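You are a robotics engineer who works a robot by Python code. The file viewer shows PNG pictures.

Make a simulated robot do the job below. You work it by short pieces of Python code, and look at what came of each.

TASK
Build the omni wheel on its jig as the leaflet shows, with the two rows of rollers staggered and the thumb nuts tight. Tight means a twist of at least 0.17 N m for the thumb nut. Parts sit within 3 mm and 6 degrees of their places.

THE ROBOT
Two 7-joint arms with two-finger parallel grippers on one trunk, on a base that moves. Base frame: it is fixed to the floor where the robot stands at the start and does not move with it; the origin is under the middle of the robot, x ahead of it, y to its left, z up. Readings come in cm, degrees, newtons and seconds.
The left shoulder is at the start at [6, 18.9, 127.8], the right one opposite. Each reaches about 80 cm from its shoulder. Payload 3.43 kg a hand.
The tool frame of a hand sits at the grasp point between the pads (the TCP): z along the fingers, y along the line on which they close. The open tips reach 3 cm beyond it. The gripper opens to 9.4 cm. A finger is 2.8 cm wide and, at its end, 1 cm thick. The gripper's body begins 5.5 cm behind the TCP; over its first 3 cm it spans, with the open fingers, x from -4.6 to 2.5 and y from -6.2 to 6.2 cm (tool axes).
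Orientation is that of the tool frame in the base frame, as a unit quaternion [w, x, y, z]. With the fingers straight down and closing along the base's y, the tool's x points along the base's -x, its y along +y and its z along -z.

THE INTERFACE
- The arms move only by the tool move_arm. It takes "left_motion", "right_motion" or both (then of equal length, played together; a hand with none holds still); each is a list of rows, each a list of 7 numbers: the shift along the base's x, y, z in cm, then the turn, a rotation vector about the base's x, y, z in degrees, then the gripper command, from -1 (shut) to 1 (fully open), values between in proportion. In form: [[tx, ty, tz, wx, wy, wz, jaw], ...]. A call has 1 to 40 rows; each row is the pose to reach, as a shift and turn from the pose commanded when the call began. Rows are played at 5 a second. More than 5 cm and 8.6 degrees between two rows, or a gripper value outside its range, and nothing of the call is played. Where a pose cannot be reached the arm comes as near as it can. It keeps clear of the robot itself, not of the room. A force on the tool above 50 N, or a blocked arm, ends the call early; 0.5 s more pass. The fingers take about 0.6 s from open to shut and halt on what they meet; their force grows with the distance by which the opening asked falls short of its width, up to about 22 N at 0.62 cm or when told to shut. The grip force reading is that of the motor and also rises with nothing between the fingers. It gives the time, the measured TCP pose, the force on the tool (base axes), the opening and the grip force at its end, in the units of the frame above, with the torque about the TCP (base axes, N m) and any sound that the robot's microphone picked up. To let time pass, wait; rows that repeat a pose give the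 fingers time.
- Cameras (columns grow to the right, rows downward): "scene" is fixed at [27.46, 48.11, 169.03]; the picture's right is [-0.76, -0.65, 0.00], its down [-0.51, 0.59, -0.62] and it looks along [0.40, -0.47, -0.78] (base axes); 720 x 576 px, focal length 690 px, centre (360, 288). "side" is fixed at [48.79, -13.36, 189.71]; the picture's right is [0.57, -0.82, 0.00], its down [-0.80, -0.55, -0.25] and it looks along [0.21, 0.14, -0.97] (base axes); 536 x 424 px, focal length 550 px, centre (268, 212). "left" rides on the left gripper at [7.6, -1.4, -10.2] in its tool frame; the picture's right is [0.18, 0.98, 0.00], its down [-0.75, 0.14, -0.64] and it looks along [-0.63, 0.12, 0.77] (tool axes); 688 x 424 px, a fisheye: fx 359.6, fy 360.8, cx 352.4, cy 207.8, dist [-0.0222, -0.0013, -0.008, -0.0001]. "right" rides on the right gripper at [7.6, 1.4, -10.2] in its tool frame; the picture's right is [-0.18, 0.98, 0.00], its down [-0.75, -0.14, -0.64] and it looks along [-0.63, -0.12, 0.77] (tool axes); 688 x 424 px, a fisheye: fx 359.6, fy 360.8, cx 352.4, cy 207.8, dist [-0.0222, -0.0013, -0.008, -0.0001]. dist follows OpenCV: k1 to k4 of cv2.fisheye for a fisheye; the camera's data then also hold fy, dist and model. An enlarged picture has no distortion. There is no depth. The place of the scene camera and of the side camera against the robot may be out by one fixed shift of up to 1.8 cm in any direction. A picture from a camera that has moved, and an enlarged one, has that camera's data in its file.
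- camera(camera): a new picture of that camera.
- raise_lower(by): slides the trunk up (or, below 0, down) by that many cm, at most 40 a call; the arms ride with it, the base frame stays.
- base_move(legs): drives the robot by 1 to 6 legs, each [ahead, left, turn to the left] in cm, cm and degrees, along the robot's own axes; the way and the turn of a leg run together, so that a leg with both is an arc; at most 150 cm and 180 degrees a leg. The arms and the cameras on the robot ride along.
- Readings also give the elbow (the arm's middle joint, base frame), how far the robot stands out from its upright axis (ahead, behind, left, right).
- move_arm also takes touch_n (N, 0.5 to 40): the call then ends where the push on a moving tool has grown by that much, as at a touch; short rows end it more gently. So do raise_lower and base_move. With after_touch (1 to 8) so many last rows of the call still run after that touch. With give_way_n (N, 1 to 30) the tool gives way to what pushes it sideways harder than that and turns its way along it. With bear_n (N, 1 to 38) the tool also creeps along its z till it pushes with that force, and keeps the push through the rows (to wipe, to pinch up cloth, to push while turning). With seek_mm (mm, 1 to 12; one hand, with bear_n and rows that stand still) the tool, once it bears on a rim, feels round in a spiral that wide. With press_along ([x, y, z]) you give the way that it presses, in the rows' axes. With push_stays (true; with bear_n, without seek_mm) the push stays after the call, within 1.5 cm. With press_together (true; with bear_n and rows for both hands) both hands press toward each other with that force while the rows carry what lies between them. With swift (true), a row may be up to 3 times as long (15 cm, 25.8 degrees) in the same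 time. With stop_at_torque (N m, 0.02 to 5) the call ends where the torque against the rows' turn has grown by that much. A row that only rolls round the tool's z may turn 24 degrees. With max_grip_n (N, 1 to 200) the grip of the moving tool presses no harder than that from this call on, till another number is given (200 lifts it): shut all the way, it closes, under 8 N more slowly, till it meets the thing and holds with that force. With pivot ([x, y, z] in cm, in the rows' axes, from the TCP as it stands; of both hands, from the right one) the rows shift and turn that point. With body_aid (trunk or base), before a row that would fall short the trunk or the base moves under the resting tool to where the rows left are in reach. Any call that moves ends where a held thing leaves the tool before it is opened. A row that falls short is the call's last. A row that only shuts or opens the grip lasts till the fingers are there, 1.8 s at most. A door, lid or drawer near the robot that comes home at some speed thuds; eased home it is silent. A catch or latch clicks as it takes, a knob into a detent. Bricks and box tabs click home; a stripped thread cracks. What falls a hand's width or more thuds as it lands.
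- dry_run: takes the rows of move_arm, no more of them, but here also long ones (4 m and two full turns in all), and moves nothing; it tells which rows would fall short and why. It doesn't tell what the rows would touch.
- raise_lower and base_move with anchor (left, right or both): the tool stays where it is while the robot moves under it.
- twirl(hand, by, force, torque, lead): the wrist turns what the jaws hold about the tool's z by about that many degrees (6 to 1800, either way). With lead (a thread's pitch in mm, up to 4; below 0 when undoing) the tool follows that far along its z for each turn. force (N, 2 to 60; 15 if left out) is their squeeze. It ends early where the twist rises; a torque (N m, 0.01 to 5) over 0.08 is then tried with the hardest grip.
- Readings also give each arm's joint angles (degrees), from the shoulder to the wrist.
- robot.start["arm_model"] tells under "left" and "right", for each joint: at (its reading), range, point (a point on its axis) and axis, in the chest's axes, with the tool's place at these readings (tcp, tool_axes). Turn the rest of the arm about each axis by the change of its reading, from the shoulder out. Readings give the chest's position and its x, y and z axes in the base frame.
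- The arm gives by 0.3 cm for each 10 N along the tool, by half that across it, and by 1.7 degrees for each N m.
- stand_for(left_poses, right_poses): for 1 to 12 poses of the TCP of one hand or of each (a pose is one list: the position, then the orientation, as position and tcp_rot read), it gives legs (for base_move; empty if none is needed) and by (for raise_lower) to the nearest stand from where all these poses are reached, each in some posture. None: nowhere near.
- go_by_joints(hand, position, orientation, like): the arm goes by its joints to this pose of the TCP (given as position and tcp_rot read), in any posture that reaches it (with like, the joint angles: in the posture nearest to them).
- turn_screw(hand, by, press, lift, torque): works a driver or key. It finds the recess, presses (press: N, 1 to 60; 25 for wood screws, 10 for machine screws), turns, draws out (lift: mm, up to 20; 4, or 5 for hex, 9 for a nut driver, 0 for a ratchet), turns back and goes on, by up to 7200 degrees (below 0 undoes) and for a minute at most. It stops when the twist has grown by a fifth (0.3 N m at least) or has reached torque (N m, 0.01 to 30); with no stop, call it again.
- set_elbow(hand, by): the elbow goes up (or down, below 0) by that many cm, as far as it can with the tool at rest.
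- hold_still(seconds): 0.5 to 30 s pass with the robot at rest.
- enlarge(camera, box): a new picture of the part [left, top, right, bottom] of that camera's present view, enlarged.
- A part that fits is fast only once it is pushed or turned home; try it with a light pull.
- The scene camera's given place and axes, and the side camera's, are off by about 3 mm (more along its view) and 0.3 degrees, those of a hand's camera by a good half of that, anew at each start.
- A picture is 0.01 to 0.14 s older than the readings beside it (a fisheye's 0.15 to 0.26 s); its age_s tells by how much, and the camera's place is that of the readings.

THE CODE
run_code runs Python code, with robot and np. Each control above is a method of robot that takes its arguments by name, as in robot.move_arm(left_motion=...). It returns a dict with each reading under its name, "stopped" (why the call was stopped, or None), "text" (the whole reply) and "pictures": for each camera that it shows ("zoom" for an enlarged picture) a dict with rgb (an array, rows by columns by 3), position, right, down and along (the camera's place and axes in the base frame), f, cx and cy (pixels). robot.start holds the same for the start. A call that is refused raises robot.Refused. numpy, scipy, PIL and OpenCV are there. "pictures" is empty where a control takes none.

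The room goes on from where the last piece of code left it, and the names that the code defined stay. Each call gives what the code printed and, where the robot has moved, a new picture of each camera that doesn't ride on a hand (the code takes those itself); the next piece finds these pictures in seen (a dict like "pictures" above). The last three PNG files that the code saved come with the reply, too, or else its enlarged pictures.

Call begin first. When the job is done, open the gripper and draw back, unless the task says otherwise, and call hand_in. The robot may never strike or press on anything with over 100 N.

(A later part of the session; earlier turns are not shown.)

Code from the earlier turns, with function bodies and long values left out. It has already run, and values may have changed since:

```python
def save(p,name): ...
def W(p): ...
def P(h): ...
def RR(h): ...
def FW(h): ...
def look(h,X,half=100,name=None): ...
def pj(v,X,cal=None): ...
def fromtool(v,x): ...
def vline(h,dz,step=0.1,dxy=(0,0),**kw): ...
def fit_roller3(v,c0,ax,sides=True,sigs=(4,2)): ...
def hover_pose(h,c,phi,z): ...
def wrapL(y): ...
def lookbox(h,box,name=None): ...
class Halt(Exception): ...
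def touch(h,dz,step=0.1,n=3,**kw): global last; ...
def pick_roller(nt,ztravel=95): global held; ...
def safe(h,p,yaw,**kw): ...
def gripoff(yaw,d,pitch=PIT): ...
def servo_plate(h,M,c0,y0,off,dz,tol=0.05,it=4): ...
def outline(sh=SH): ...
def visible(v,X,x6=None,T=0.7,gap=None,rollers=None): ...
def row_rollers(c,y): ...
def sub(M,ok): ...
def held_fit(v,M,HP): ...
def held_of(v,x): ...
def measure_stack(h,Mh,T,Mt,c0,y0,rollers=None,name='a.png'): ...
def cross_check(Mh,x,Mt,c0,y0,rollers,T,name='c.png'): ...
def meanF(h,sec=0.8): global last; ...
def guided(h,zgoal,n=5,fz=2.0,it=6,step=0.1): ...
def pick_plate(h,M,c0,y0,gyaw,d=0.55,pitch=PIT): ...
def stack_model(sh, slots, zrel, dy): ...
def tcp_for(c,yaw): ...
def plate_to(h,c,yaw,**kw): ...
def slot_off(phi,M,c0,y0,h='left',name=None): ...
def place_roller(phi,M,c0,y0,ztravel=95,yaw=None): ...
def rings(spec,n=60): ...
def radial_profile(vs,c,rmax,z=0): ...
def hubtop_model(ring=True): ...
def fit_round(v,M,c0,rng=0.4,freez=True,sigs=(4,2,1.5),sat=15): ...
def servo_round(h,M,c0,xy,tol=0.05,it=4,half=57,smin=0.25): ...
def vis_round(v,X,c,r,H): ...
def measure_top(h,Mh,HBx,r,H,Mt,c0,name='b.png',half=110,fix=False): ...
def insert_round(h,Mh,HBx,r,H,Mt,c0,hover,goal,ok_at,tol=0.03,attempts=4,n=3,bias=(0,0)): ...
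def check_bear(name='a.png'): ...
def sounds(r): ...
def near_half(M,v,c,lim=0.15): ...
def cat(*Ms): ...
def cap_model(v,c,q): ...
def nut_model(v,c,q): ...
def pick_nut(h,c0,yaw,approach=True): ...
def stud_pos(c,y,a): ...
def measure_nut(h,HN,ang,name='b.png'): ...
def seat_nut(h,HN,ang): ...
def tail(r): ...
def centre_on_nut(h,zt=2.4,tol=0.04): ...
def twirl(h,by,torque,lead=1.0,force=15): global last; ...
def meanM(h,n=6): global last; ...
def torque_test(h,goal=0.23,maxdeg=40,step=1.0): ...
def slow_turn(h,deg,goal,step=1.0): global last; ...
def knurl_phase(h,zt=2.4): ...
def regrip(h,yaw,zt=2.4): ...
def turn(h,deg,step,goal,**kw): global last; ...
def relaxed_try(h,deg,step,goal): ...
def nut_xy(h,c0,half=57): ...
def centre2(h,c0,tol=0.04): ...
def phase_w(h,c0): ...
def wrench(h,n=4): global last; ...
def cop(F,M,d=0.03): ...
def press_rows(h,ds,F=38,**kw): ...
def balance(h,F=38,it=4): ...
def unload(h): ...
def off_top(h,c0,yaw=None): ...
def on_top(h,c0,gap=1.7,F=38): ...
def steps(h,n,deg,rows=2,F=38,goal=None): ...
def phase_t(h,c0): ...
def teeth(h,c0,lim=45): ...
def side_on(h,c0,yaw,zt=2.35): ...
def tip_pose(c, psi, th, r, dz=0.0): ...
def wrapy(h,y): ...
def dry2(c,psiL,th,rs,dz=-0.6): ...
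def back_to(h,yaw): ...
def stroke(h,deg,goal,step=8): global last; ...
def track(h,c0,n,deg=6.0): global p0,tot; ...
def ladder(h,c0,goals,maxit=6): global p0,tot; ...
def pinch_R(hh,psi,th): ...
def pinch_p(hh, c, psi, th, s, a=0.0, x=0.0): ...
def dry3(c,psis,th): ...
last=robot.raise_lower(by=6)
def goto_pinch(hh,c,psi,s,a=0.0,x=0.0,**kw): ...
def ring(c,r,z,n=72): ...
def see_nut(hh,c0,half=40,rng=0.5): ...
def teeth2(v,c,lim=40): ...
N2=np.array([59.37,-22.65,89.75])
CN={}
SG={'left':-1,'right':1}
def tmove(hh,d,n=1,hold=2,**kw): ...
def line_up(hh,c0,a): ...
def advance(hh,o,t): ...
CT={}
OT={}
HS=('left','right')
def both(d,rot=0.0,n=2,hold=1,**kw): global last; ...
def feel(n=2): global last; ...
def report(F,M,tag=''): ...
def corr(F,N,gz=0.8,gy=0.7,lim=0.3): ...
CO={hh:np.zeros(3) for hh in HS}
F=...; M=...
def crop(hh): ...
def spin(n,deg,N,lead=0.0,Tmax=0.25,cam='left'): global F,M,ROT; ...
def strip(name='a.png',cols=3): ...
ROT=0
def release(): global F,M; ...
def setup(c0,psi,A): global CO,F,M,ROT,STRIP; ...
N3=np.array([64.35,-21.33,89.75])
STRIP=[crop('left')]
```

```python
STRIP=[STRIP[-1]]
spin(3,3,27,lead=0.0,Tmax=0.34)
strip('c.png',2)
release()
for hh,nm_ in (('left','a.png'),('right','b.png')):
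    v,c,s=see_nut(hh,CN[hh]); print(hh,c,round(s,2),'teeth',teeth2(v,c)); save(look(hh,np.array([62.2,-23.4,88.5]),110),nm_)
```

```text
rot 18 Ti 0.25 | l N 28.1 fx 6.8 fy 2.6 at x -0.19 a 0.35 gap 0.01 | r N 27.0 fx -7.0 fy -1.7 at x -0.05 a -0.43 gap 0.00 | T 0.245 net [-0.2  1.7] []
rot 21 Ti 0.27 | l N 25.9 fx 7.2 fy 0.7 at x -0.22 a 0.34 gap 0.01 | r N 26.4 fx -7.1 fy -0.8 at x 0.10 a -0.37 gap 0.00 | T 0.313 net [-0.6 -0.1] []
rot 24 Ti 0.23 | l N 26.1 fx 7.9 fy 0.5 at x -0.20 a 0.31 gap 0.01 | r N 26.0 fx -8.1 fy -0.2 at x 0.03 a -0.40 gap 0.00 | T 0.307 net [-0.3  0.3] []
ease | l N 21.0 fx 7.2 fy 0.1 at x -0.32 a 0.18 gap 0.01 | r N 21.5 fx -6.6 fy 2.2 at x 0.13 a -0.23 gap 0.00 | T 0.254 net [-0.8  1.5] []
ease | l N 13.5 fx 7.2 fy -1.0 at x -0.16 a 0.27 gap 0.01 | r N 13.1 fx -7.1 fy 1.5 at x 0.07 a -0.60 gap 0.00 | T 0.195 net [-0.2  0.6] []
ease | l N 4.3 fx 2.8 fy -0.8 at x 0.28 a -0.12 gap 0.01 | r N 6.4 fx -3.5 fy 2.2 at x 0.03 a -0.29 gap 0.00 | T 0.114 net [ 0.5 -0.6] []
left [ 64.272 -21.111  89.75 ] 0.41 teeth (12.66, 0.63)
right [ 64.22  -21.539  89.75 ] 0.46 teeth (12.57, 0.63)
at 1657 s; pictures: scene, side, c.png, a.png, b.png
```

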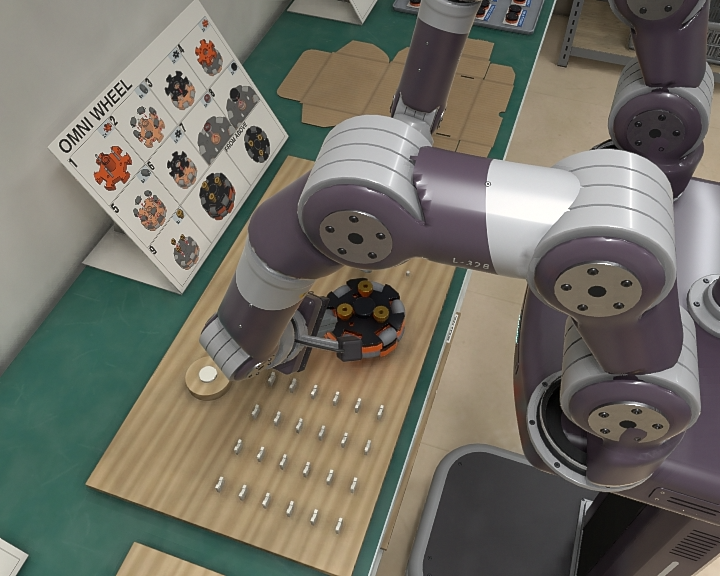

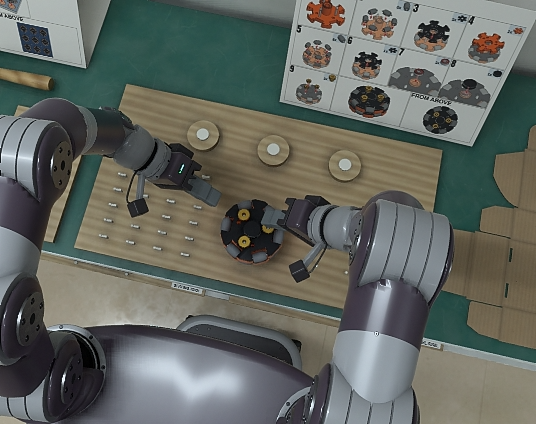

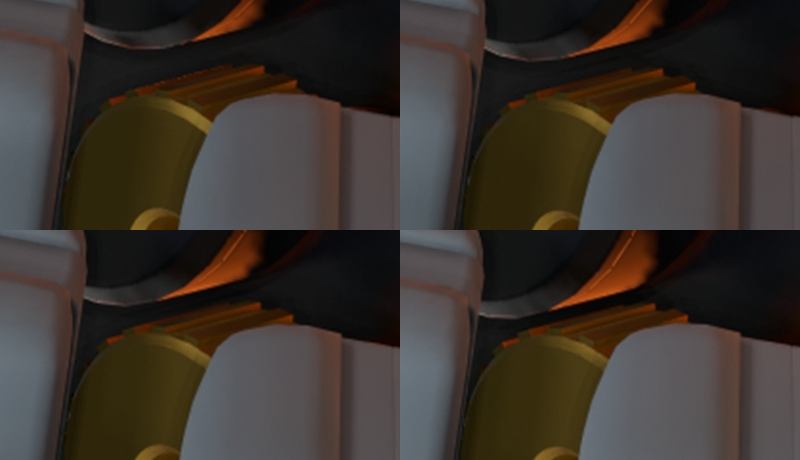

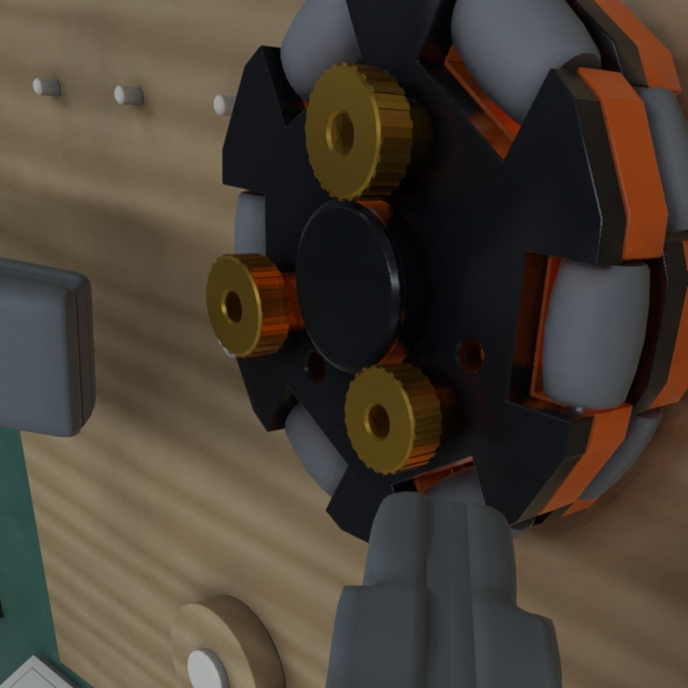

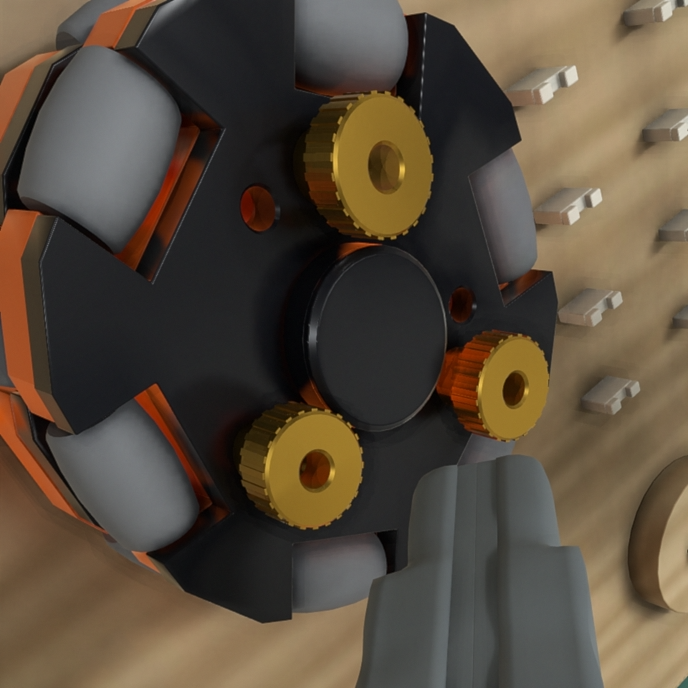

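```python
def crop(hh):
    v=look(hh,P(hh)+RR(hh)@CT[hh],40)
    c=fromtool(v,CT[hh]);u=np.round(pj(v,c)[0]).astype(int)
    im=np.pad(v['rgb'],((300,300),(300,300),(0,0)))
    x0=-170 if hh=='left' else -230
    return im[u[1]+300-250:u[1]+300-20,u[0]+300+x0:u[0]+300+x0+400]
def top_row(im,hh):
    g=im.astype(float); m=((g[...,1]-g[...,2])>18)&(g[...,1]>0.6*g[...,0])
    cols=range(125,165) if hh=='left' else range(235,275)
    r=[]
    for c in cols:
        k=np.convolve(m[:,c],np.ones(5),'valid')>=5
        if k.any(): r.append(np.argmax(k))
    return np.mean(r) if len(r)>15 else np.nan
def setup(c0,psi,A,N=27):
    global CO,F,M,ROT,STRIP,TOP0
    for hh in HS: goto_pinch(hh,c0,psi,6.5,A[hh],hold=0)
    for hh in HS: goto_pinch(hh,c0,psi,5.5,A[hh],hold=2,step=1.5)
    for hh in HS:
        v,c,s=see_nut(hh,c0,rng=0.7); CN[hh]=c
        OT[hh]=line_up(hh,c,A[hh])
    for hh in (('right','left') if A['right']<0 else ('left','right')): CT[hh]=advance(hh,*OT[hh])
    CO={hh:np.zeros(3) for hh in HS}
    F,M=feel(1)
    for n_ in (8,16,22,N,N):
        both(corr(F,n_)); F,M=feel(2); report(F,M,'N%d'%n_)
    ims={hh:crop(hh) for hh in HS}; TOP0={hh:top_row(ims[hh],hh) for hh in HS}; print(TOP0)
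    ROT=0; STRIP=[np.hstack([ims['left'],ims['right']])]
def spin(n,deg,N,lead=0.0,Tmax=0.27):
    global F,M,ROT
    for i in range(n):
        d=corr(F,N,gz=0.6)
        d['left'][0]-=lead;d['right'][0]+=lead
        both(d,-deg,n=2,hold=0);ROT+=deg
        Ti=sum(W(last[hh+'_moment'])[2]+np.cross(-RR(hh)@CT[hh]/100,FW(hh))[2] for hh in HS)
        F,M=feel(3);T=report(F,M,'rot %.0f'%ROT)
        ims={hh:crop(hh) for hh in HS};dx={hh:-(top_row(ims[hh],hh)-TOP0[hh])/170 for hh in HS}
        dT=sum(np.cross(-RR(hh)[:,0]*np.nan_to_num(dx[hh])/100,F[hh])[2] for hh in HS)
        Tc=(3*T+Ti)/4+dT
        print('      shift',{k:round(float(x),2) for k,x in dx.items()},'twist %.3f'%Tc)
        STRIP.append(np.hstack([ims['left'],ims['right']]))
        if Tc>Tmax or max(np.linalg.norm(F[hh]) for hh in HS)>42: break
N1=np.array([63.02,-26.36,89.75])
setup(N1,106,{'left':-0.3,'right':0.3})
spin(3,3,27,lead=0.02); strip('a.png',1)
```

```text
left nut in tool [-0.011 -0.422  9.178] teeth (0.61, 0.74)
right nut in tool [0.031 1.034 9.092] teeth (0.27, 0.65)
STOP stopped in row 15 (left hand): the force on the tool changed by as much as was asked; the commanded pose now lies on the row's line, as far along as the tool got
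left went [-0.242 -0.075  5.598] expected 5.443426560592755 nut in tool now [-0.072 -0.415  3.735] F tool [-0.018 -0.241 -0.041]
STOP stopped in row 19 (right hand): the force on the tool changed by as much as was asked; the commanded pose now lies on the row's line, as far along as the tool got
right went [0.14  0.043 5.488] expected 5.357390706850163 nut in tool now [-0.02   1.032  3.735] F tool [-0.233 -0.55  -1.12 ]
N8 | l N 7.5 fx -0.0 fy -0.9 at x -0.27 a -0.37 gap 0.01 | r N 4.6 fx -0.5 fy -1.7 at x 0.17 a 0.66 gap 0.00 | T 0.014 net [0.4 0.3] []
N16 | l N 11.4 fx -0.0 fy -0.8 at x -0.29 a -0.33 gap 0.01 | r N 10.5 fx -0.1 fy 0.0 at x 0.22 a 0.47 gap 0.00 | T 0.028 net [0.  0.1] []
N22 | l N 18.2 fx -1.2 fy 1.9 at x -0.26 a -0.26 gap 0.01 | r N 19.6 fx 1.0 fy -2.3 at x -0.01 a 0.51 gap 0.00 | T -0.006 net [ 0.2 -1.2] []
N27 | l N 24.2 fx -2.0 fy -0.1 at x -0.12 a -0.45 gap 0.01 | r N 23.6 fx 2.5 fy -3.3 at x -0.01 a 0.38 gap 0.00 | T -0.046 net [-0.3 -2.1] []
N27 | l N 25.5 fx -2.5 fy 1.8 at x -0.09 a -0.35 gap 0.01 | r N 25.8 fx 3.3 fy -2.7 at x -0.01 a 0.33 gap 0.00 | T -0.029 net [-0.8 -1.1] []
{'left': np.float64(56.1), 'right': np.float64(72.325)}
rot 3 | l N 27.5 fx -0.3 fy -0.2 at x -0.21 a -0.32 gap 0.01 | r N 27.3 fx -0.5 fy -0.6 at x 0.10 a 0.31 gap 0.00 | T 0.157 net [ 0.4 -0.4] []
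      shift {'left': -0.05, 'right': 0.05} twist 0.165
rot 6 | l N 27.2 fx 1.1 fy 0.1 at x -0.16 a -0.35 gap 0.01 | r N 27.1 fx -1.3 fy -0.4 at x 0.15 a 0.42 gap 0.00 | T 0.208 net [-0.2 -0.3] []
      shift {'left': -0.08, 'right': 0.1} twist 0.181
rot 9 | l N 27.5 fx 3.6 fy -0.1 at x -0.16 a -0.32 gap 0.01 | r N 26.7 fx -3.1 fy -0.8 at x 0.11 a 0.36 gap 0.00 | T 0.249 net [-1.  -0.2] []
      shift {'left': 0.1, 'right': 0.16} twist 0.252
at 1691 s; pictures: scene, side, a.png
```

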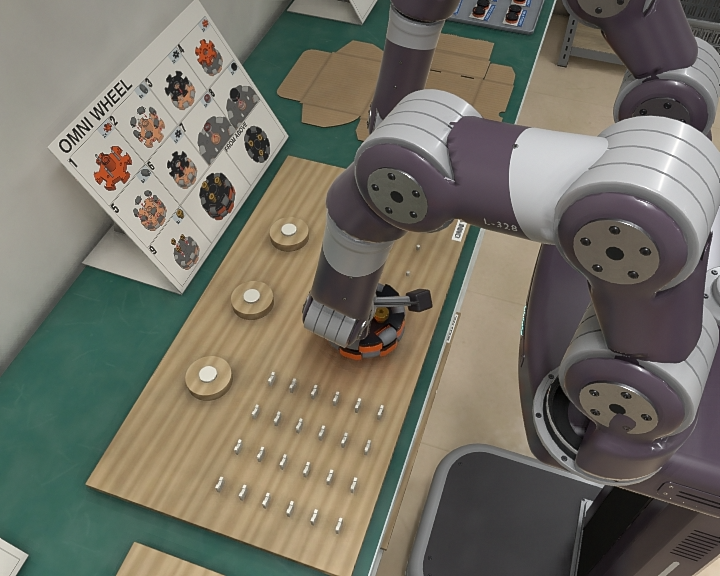

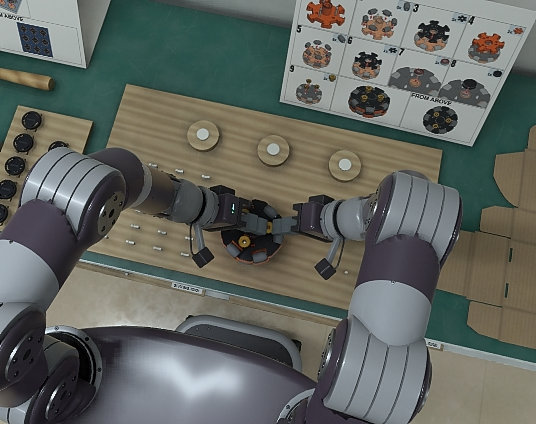

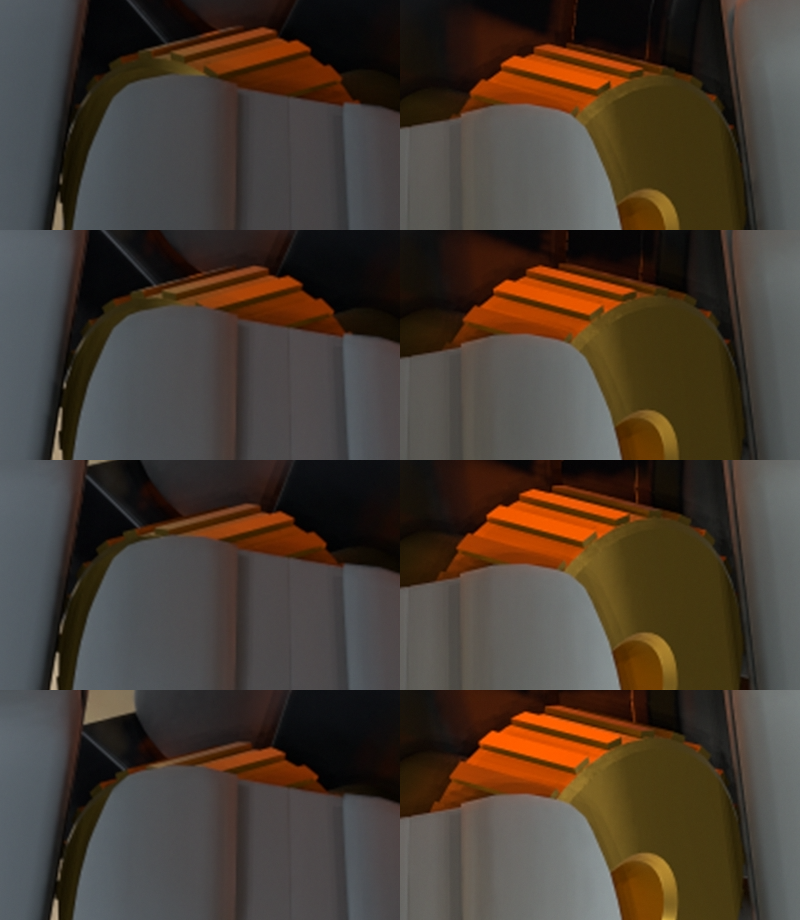

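```python
def spin(n,deg,N,cam,lead=0.0,Tmax=0.27):
    global F,M,ROT
    for i in range(n):
        d=corr(F,N,gz=0.6)
        d['left'][0]-=lead;d['right'][0]+=lead
        both(d,-deg,n=2,hold=0);ROT+=deg
        Ti=sum(W(last[hh+'_moment'])[2]+np.cross(-RR(hh)@CT[hh]/100,FW(hh))[2] for hh in HS)
        F,M=feel(3);T=report(F,M,'rot %.0f'%ROT)
        im=crop(cam);s=-(top_row(im,cam)-TOP0[cam])/170*SG[cam]
        dT=sum(np.cross(-RR(hh)[:,0]*SG[hh]*s/100,F[hh])[2] for hh in HS)
        Tc=(3*T+Ti)/4+dT
        print('      shift %.2f twist %.3f'%(s,Tc))
        STRIP.append(im)
        if not Tc<Tmax or max(np.linalg.norm(F[hh]) for hh in HS)>42: break
STRIP=[STRIP[-1][:,400:]]
spin(7,3,27,'right',lead=0.025); strip('a.png',2)
```

```text
rot 12 | l N 27.2 fx 5.1 fy -0.9 at x -0.11 a -0.26 gap 0.01 | r N 26.6 fx -5.5 fy -1.3 at x 0.15 a 0.33 gap 0.00 | T 0.277 net [-0.  -1.2] []
      shift 0.21 twist 0.195
rot 15 | l N 26.6 fx 6.9 fy -1.1 at x -0.18 a -0.34 gap 0.01 | r N 25.4 fx -6.8 fy -0.6 at x 0.11 a 0.33 gap 0.00 | T 0.329 net [-0.5 -0.3] []
      shift 0.26 twist 0.223
rot 18 | l N 28.6 fx 9.6 fy -1.5 at x -0.14 a -0.31 gap 0.01 | r N 25.6 fx -9.9 fy -1.8 at x 0.21 a 0.40 gap 0.00 | T 0.362 net [-0.1 -0.3] []
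      shift 0.27 twist 0.257
rot 21 | l N 28.2 fx 10.9 fy -0.5 at x -0.12 a -0.38 gap 0.01 | r N 26.0 fx -10.4 fy -2.0 at x 0.29 a 0.42 gap 0.00 | T 0.351 net [-1.  -0.2] []
      shift 0.28 twist 0.250
rot 24 | l N 26.5 fx 11.9 fy 0.8 at x -0.25 a -0.27 gap 0.01 | r N 28.6 fx -13.2 fy 0.2 at x 0.38 a 0.35 gap 0.00 | T 0.412 net [ 0.6 -1.1] []
      shift 0.29 twist 0.298
at 1702 s; pictures: scene, side, a.png
```

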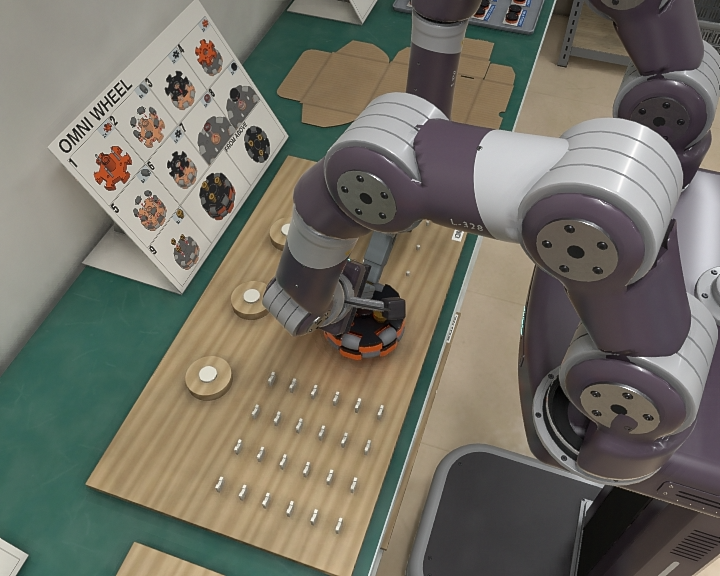

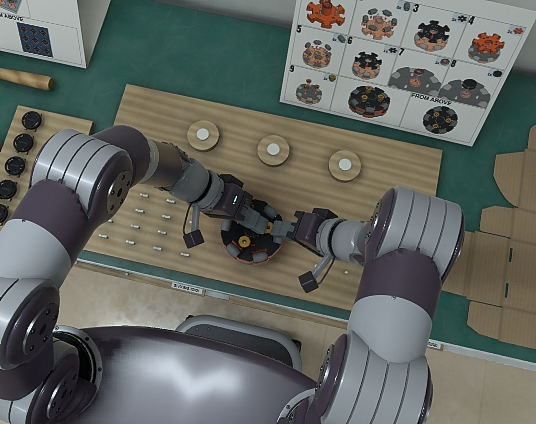

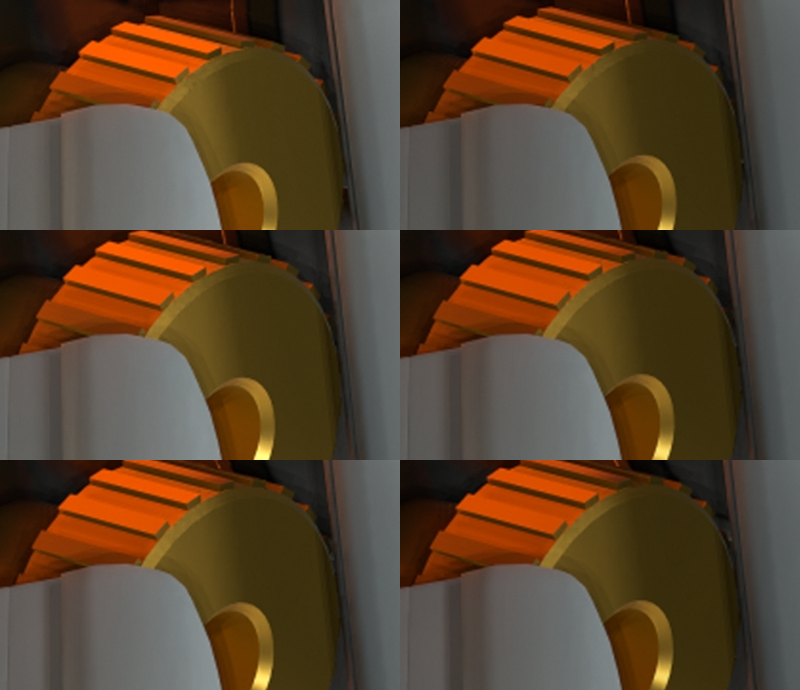

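```python
release()
for hh,nm_ in (('left','a.png'),('right','b.png')):
    v,c,s=see_nut(hh,CN[hh]); print(hh,c,round(s,2),'teeth',teeth2(v,c)); save(look(hh,np.array([62.2,-23.4,88.5]),110),nm_)
```

```text
ease | l N 19.9 fx 10.2 fy -1.1 at x -0.14 a -0.46 gap 0.01 | r N 21.0 fx -11.1 fy 0.4 at x 0.33 a 0.30 gap 0.00 | T 0.344 net [ 0.3 -1.5] []
ease | l N 11.6 fx 7.9 fy -0.7 at x -0.63 a -0.24 gap 0.01 | r N 13.9 fx -8.0 fy 1.1 at x 0.38 a 0.46 gap 0.00 | T 0.268 net [-0.3 -1.5] []
ease | l N 3.0 fx 1.5 fy 0.2 at x 0.60 a -1.12 gap 0.01 | r N 5.5 fx -5.3 fy 1.9 at x -0.03 a 0.16 gap 0.00 | T 0.064 net [ 3.6 -0.9] []
left [ 62.883 -26.195  89.75 ] 0.36 teeth (8.68, 0.5)
right [ 62.933 -26.557  89.75 ] 0.51 teeth (8.74, 0.59)
at 1708 s; pictures: scene, side, a.png, b.png
```

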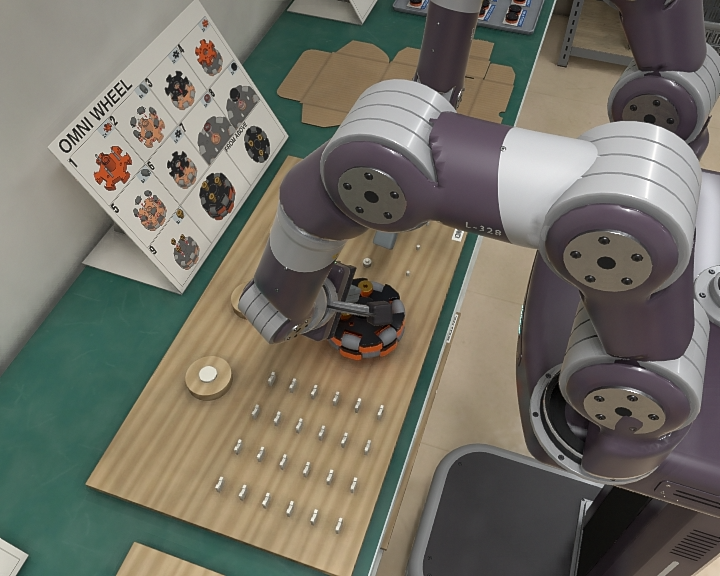

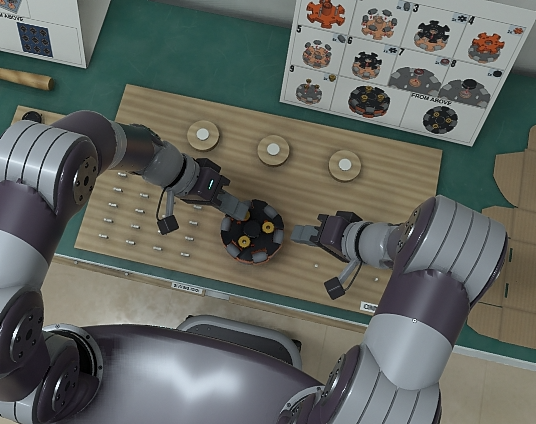

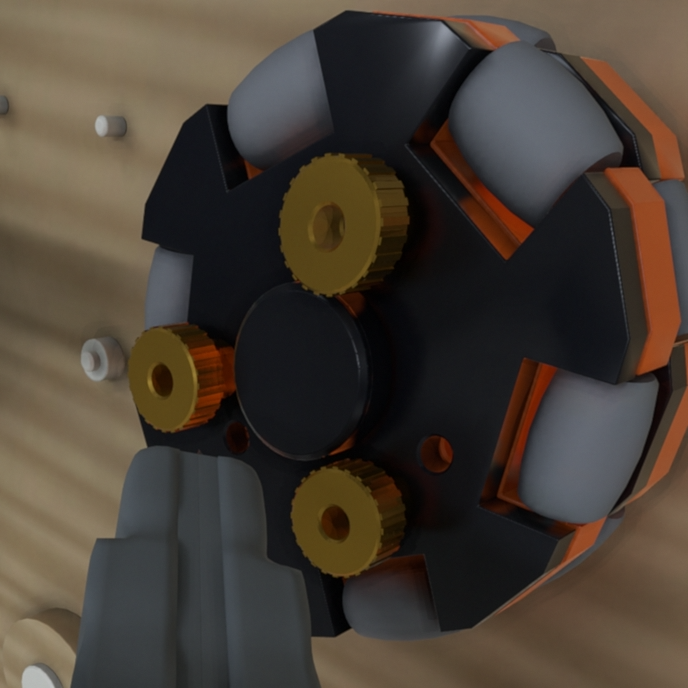

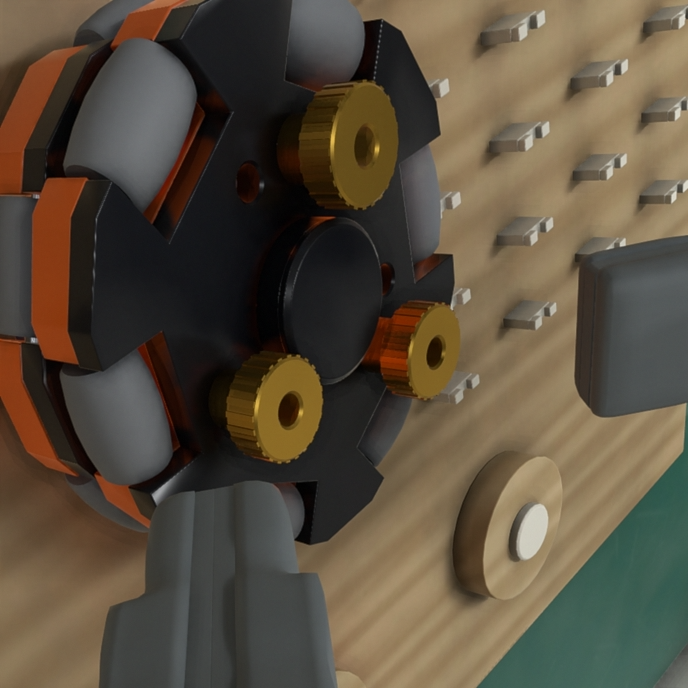

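```python
def survey(tag=''):
    out={}
    for k,c0 in ((1,N1),(2,N2),(3,N3)):
        res=[]
        for hh in HS:
            v,c,s=see_nut(hh,c0,rng=0.7); p,q=teeth2(v,c); res.append((p,q,round(float(s),2)))
        out[k]=res
    print(tag,'t',last['time'],out); return out
both({hh:[0,0,-2.5] for hh in HS},n=2,hold=2)
s0=survey('now')
for i in range(2):
    last=robot.hold_still(seconds=30); s1=survey('later')
```

```text
now t 1709.0 {1: [(9.18, 0.59, 0.36), (8.81, 0.66, 0.52)], 2: [(13.56, 1.13, 0.31), (13.29, 0.48, 0.34)], 3: [(12.7, 1.0, 0.33), (13.16, 0.08, 0.45)]}
later t 1739.0 {1: [(9.19, 0.57, 0.36), (8.79, 0.68, 0.52)], 2: [(13.56, 1.13, 0.31), (13.35, 0.49, 0.34)], 3: [(12.84, 1.05, 0.34), (12.27, 0.05, 0.46)]}
later t 1769.0 {1: [(9.17, 0.57, 0.36), (8.76, 0.68, 0.52)], 2: [(13.56, 1.14, 0.31), (13.3, 0.5, 0.34)], 3: [(12.81, 1.05, 0.34), (12.59, 0.05, 0.46)]}
at 1769 s; pictures: scene, side, 2308_zoom.png, 2309_zoom.png, 2310_zoom.png
```

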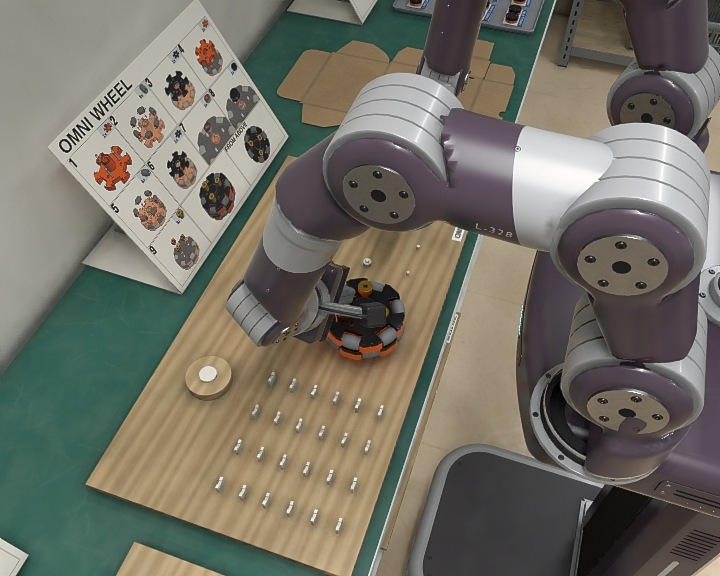

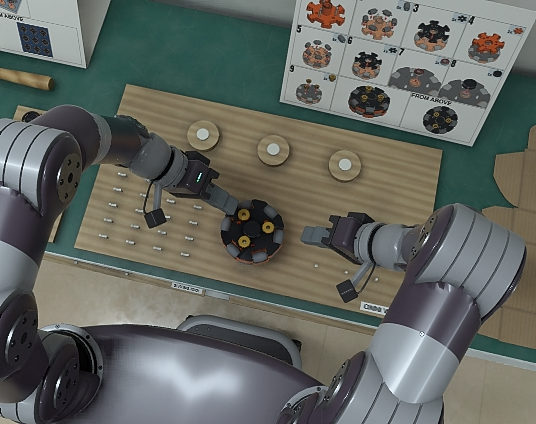

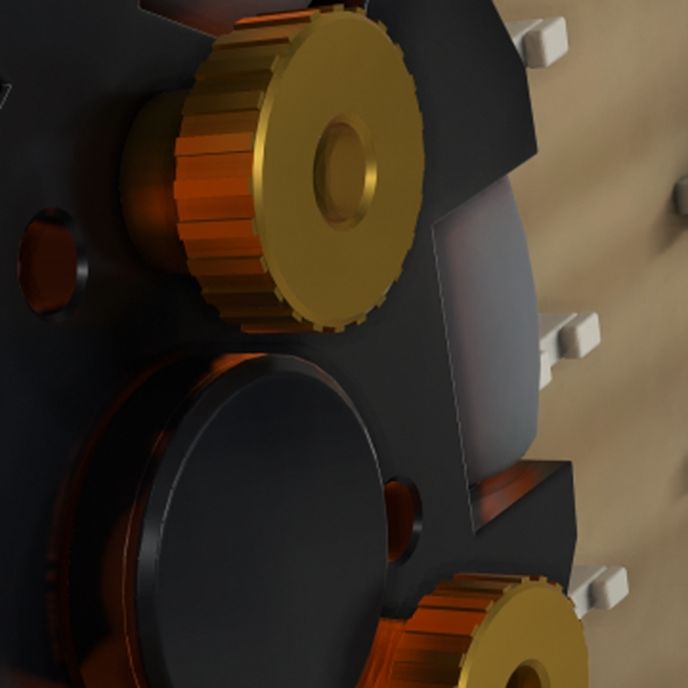

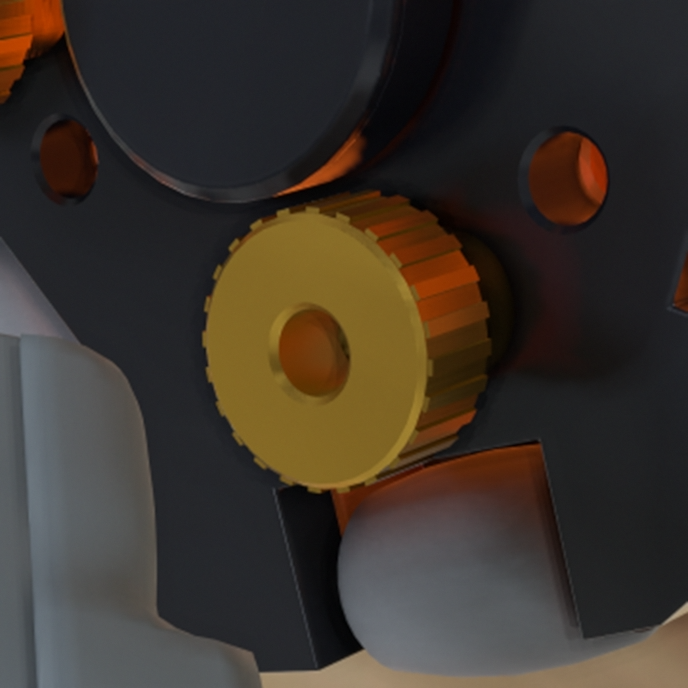

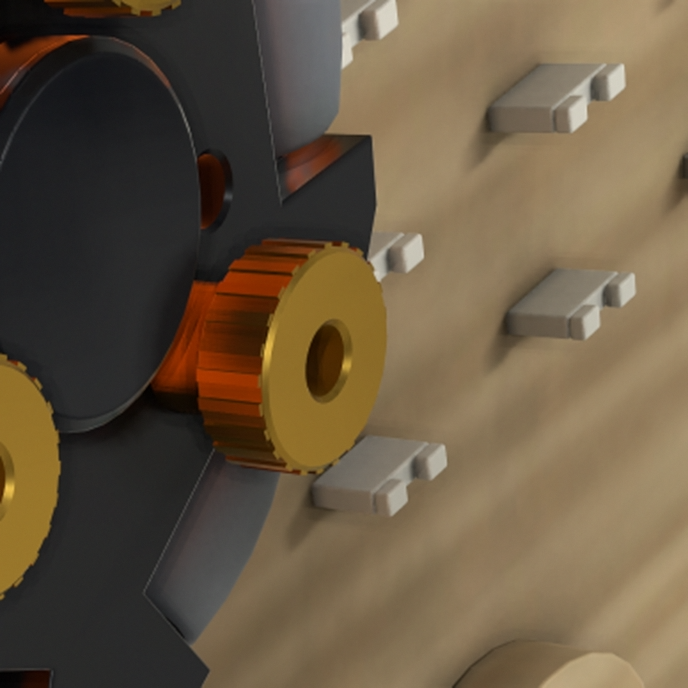

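```python
setup(N2,108,{'left':0.3,'right':-0.3})
STRIP=[STRIP[-1][:,:400]]
spin(9,3,27,'left',lead=0.025,Tmax=0.255); strip('a.png',3)
```

```text
left nut in tool [-0.043 -0.986  8.973] teeth (13.32, 0.66)
right nut in tool [0.072 0.43  9.169] teeth (13.28, 0.75)
STOP stopped in row 16 (right hand): the force on the tool changed by as much as was asked; the commanded pose now lies on the row's line, as far along as the tool got
right went [-0.003 -0.052  5.5  ] expected 5.434029218281774 nut in tool now [0.047 0.427 3.735] F tool [ 0.073 -0.011 -1.002]
STOP stopped in row 18 (left hand): the force on the tool changed by as much as was asked; the commanded pose now lies on the row's line, as far along as the tool got
left went [ 0.02  -0.121  5.253] expected 5.237621862914432 nut in tool now [-0.049 -0.986  3.735] F tool [-1.19  -0.372 -0.622]
N8 | l N 6.0 fx 0.5 fy -1.1 at x 0.00 a 0.29 gap 0.01 | r N 4.0 fx -0.2 fy -0.0 at x -0.02 a -0.79 gap 0.00 | T -0.016 net [-0.6  0.5] []
N16 | l N 13.2 fx -0.8 fy 1.1 at x -0.15 a 0.27 gap 0.01 | r N 11.9 fx 0.4 fy -0.7 at x -0.15 a -0.33 gap 0.00 | T -0.033 net [-0.1  1.3] []
N22 | l N 17.8 fx -0.2 fy 1.6 at x -0.06 a 0.22 gap 0.01 | r N 19.5 fx 2.2 fy -0.9 at x 0.03 a -0.27 gap 0.00 | T -0.040 net [-1.9 -1.4] []
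N27 | l N 24.2 fx -2.2 fy 0.9 at x -0.16 a 0.33 gap 0.01 | r N 23.9 fx 2.7 fy -1.6 at x 0.00 a -0.22 gap 0.00 | T -0.003 net [-0.6 -0.3] []
N27 | l N 26.0 fx -2.3 fy 2.5 at x -0.23 a 0.21 gap 0.01 | r N 26.9 fx 1.8 fy -1.6 at x -0.18 a -0.35 gap 0.00 | T -0.003 net [0.1 0.2] []
{'left': np.float64(81.3), 'right': np.float64(73.8)}
rot 3 | l N 28.8 fx 0.9 fy 0.8 at x -0.15 a 0.18 gap 0.01 | r N 26.5 fx -0.6 fy -2.1 at x -0.04 a -0.33 gap 0.00 | T 0.072 net [-0.9  0.6] []
      shift 0.04 twist 0.064
rot 6 | l N 26.0 fx 3.1 fy -2.0 at x -0.36 a 0.20 gap 0.01 | r N 24.1 fx -3.9 fy 0.5 at x 0.05 a -0.29 gap 0.00 | T 0.202 net [0.3 0.5] []
      shift 0.08 twist 0.189
rot 9 | l N 28.6 fx 5.1 fy -0.4 at x -0.42 a 0.23 gap 0.01 | r N 28.0 fx -5.8 fy -0.5 at x 0.27 a -0.27 gap 0.00 | T 0.302 net [ 0.3 -0. ] []
      shift 0.11 twist 0.252
rot 12 | l N 27.9 fx 6.1 fy -1.4 at x -0.39 a 0.17 gap 0.01 | r N 27.5 fx -6.3 fy -0.2 at x 0.33 a -0.35 gap 0.00 | T 0.330 net [-0.1 -0.7] []
      shift 0.13 twist 0.278
at 1804 s; pictures: scene, side, a.png
```

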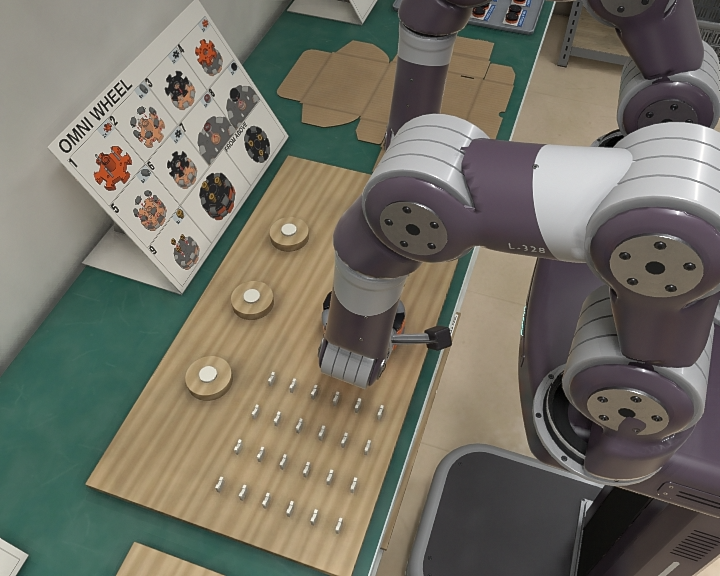

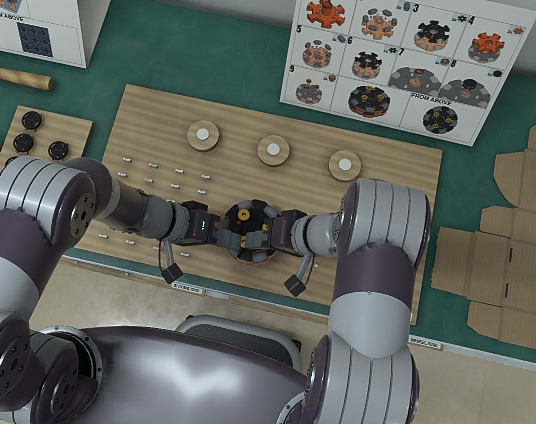

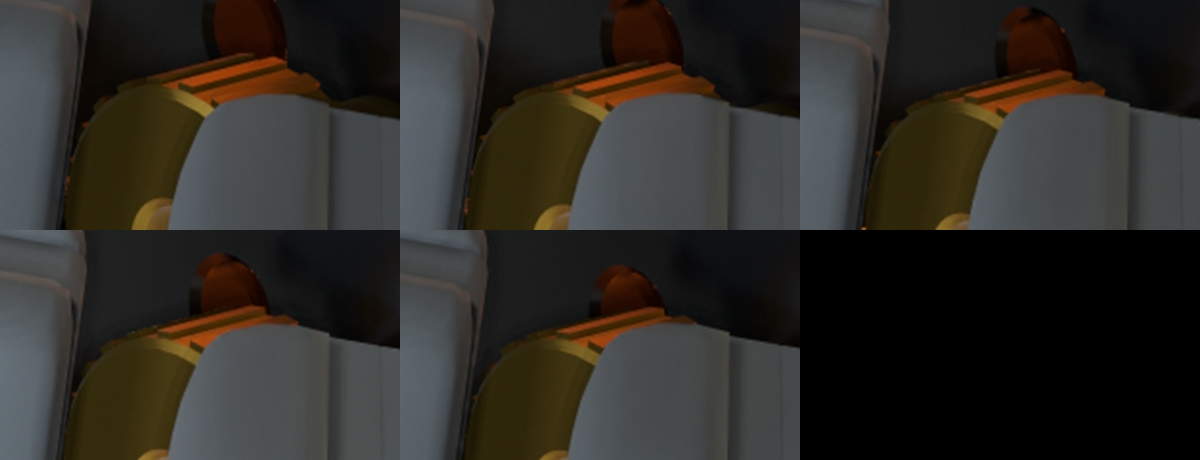

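```python
spin(1,3,27,'left',lead=0.0,Tmax=0.3)
release()
for hh in HS:
    v,c,s=see_nut(hh,CN[hh]); print(hh,c,round(s,2),'teeth',teeth2(v,c))
setup(N3,105,{'left':0.3,'right':-0.3})
STRIP=[STRIP[-1][:,:400]]
spin(9,3,27,'left',lead=0.025,Tmax=0.255); strip('a.png',3)
```

```text
rot 15 | l N 25.9 fx 6.7 fy 0.3 at x -0.35 a 0.21 gap 0.01 | r N 25.3 fx -7.6 fy -1.6 at x 0.37 a -0.27 gap 0.00 | T 0.317 net [ 0.5 -0.5] []
      shift 0.13 twist 0.274
ease | l N 21.3 fx 5.0 fy 0.7 at x -0.44 a 0.10 gap 0.01 | r N 21.9 fx -6.6 fy -1.2 at x 0.33 a -0.43 gap 0.00 | T 0.224 net [ 1.3 -0.7] []
ease | l N 13.0 fx 5.4 fy -0.0 at x -0.12 a -0.06 gap 0.01 | r N 13.4 fx -5.6 fy -0.7 at x 0.37 a -0.45 gap 0.00 | T 0.153 net [ 0.1 -0.8] []
ease | l N 3.5 fx 2.0 fy 0.6 at x 0.01 a -0.01 gap 0.01 | r N 5.6 fx -3.5 fy -0.2 at x 0.06 a -0.45 gap 0.00 | T 0.046 net [ 1.6 -1.1] []
left [ 59.2   -22.414  89.75 ] 0.35 teeth (8.39, 0.6)
right [ 59.483 -22.82   89.75 ] 0.46 teeth (8.21, 0.72)
left nut in tool [ 0.051 -1.043  9.021] teeth (12.7, 0.63)
right nut in tool [0.053 0.472 9.101] teeth (12.66, 0.77)
STOP stopped in row 19 (right hand): the force on the tool changed by as much as was asked; the commanded pose now lies on the row's line, as far along as the tool got
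right went [-0.028  0.215  5.49 ] expected 5.3664848473831075 nut in tool now [0.005 0.467 3.735] F tool [ 0.278 -0.242 -0.524]
STOP stopped in row 18 (left hand): the force on the tool changed by as much as was asked; the commanded pose now lies on the row's line, as far along as the tool got
left went [-0.099  0.053  5.396] expected 5.285684928139325 nut in tool now [ 0.008 -1.041  3.735] F tool [-0.44   0.224  0.341]
N8 | l N 3.9 fx -0.0 fy 0.5 at x 0.20 a 0.18 gap 0.01 | r N 3.4 fx 0.1 fy -0.1 at x 0.80 a -1.06 gap 0.00 | T 0.050 net [-0.3  0.6] []
N16 | l N 13.0 fx 0.5 fy 1.1 at x -0.18 a 0.33 gap 0.01 | r N 11.0 fx 0.8 fy -0.7 at x -0.14 a -0.47 gap 0.00 | T -0.006 net [-1.7  1.3] []
N22 | l N 19.0 fx 0.8 fy 0.7 at x -0.18 a 0.27 gap 0.01 | r N 18.2 fx 0.0 fy -1.6 at x 0.04 a -0.09 gap 0.00 | T 0.011 net [-1.  -0.3] []
N27 | l N 22.8 fx -1.4 fy 1.5 at x -0.13 a 0.27 gap 0.01 | r N 22.3 fx 0.8 fy -1.9 at x -0.20 a -0.32 gap 0.00 | T -0.034 net [0.3 0.2] []
N27 | l N 27.1 fx 0.2 fy 1.9 at x -0.20 a 0.32 gap 0.01 | r N 27.5 fx 0.6 fy -0.7 at x -0.14 a -0.37 gap 0.00 | T -0.009 net [-1.4  0.3] []
{'left': np.float64(90.425), 'right': np.float64(75.5)}
rot 3 | l N 26.4 fx 1.5 fy 0.9 at x -0.12 a 0.28 gap 0.01 | r N 27.2 fx -0.8 fy -0.6 at x 0.02 a -0.36 gap 0.00 | T 0.124 net [-1.  -0.4] []
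      shift 0.06 twist 0.116
rot 6 | l N 26.8 fx 3.0 fy -2.6 at x -0.30 a 0.25 gap 0.01 | r N 25.8 fx -4.0 fy -0.6 at x 0.25 a -0.31 gap 0.00 | T 0.244 net [ 0.8 -1.4] []
      shift 0.10 twist 0.202
rot 9 | l N 26.4 fx 5.5 fy 0.5 at x -0.31 a 0.24 gap 0.01 | r N 26.1 fx -5.9 fy -0.6 at x 0.39 a -0.30 gap 0.00 | T 0.303 net [-0.2  0.2] []
      shift 0.12 twist 0.251
rot 12 | l N 26.3 fx 6.6 fy 0.2 at x -0.33 a 0.30 gap 0.01 | r N 26.0 fx -6.9 fy -0.3 at x 0.32 a -0.36 gap 0.00 | T 0.307 net [0.  0.2] []
      shift 0.13 twist 0.281
at 1847 s; pictures: scene, side, a.png
```

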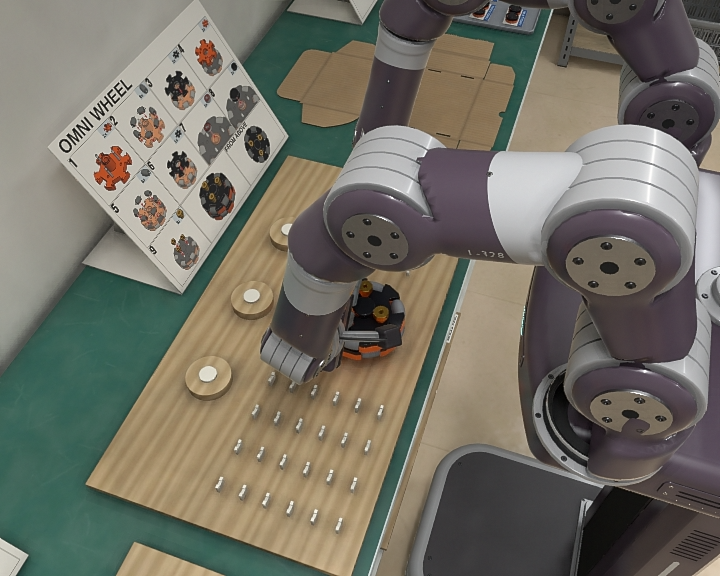

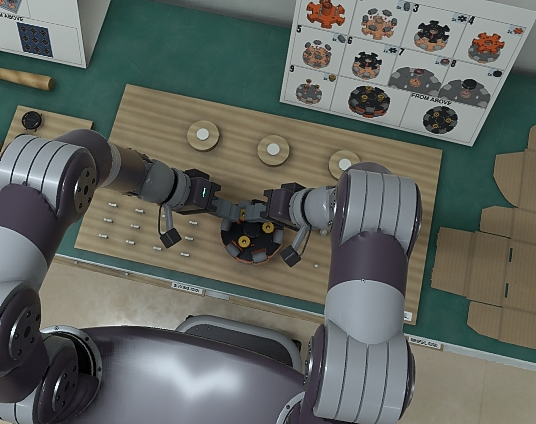

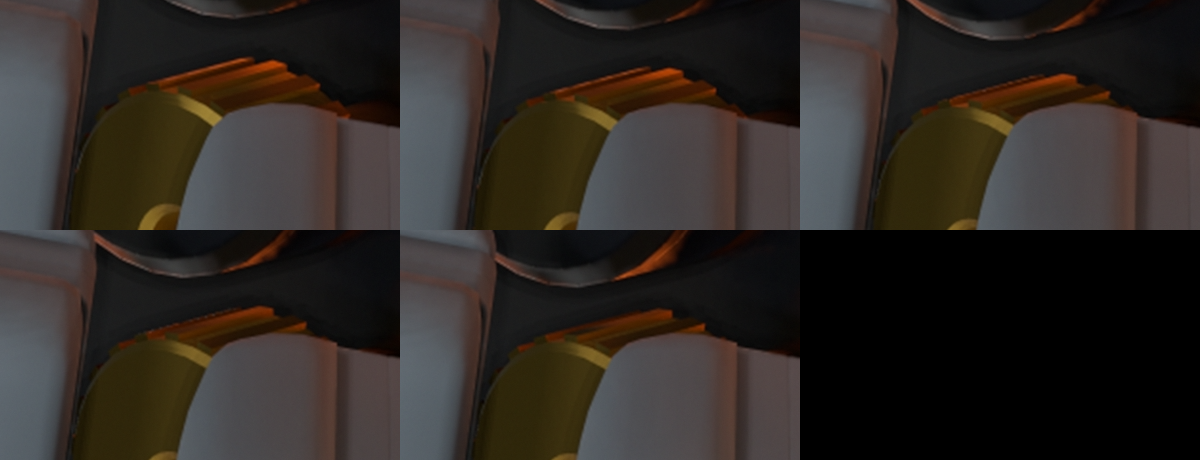

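```python
spin(2,3,27,'left',lead=0.0,Tmax=0.3)
release()
both({hh:[0,0,-2.5] for hh in HS},n=2,hold=2)
s2=survey('after')
```

```text
rot 15 | l N 28.3 fx 6.1 fy 3.5 at x -0.46 a 0.20 gap 0.01 | r N 28.9 fx -5.9 fy -3.1 at x 0.32 a -0.29 gap 0.00 | T 0.331 net [-0.7 -0.1] []
      shift 0.13 twist 0.275
rot 18 | l N 28.5 fx 6.6 fy -0.8 at x -0.39 a 0.17 gap 0.01 | r N 30.1 fx -7.6 fy 0.5 at x 0.34 a -0.37 gap 0.00 | T 0.372 net [ 0.5 -1.3] []
      shift 0.13 twist 0.322
ease | l N 20.3 fx 6.1 fy -1.9 at x -0.32 a -0.10 gap 0.01 | r N 20.4 fx -6.2 fy -1.3 at x 0.21 a -0.38 gap 0.00 | T 0.292 net [-0.2 -2.3] []
ease | l N 13.9 fx 6.5 fy -1.4 at x -0.43 a 0.44 gap 0.01 | r N 12.5 fx -6.1 fy -0.7 at x 0.64 a -0.02 gap 0.00 | T 0.261 net [-0.4 -0.5] []
ease | l N 3.8 fx 1.0 fy -0.9 at x 0.25 a 1.09 gap 0.01 | r N 7.2 fx -3.1 fy 3.1 at x 0.83 a -0.19 gap 0.00 | T 0.115 net [ 2.1 -1. ] []
after t 1858.2 {1: [(10.18, 0.25, 0.43), (8.9, 1.17, 0.51)], 2: [(8.48, 0.74, 0.37), (8.33, 1.1, 0.45)], 3: [(3.03, 0.67, 0.39), (2.9, 0.88, 0.48)]}
at 1858 s; pictures: scene, side, 2465_zoom.png, 2466_zoom.png, 2467_zoom.png
```

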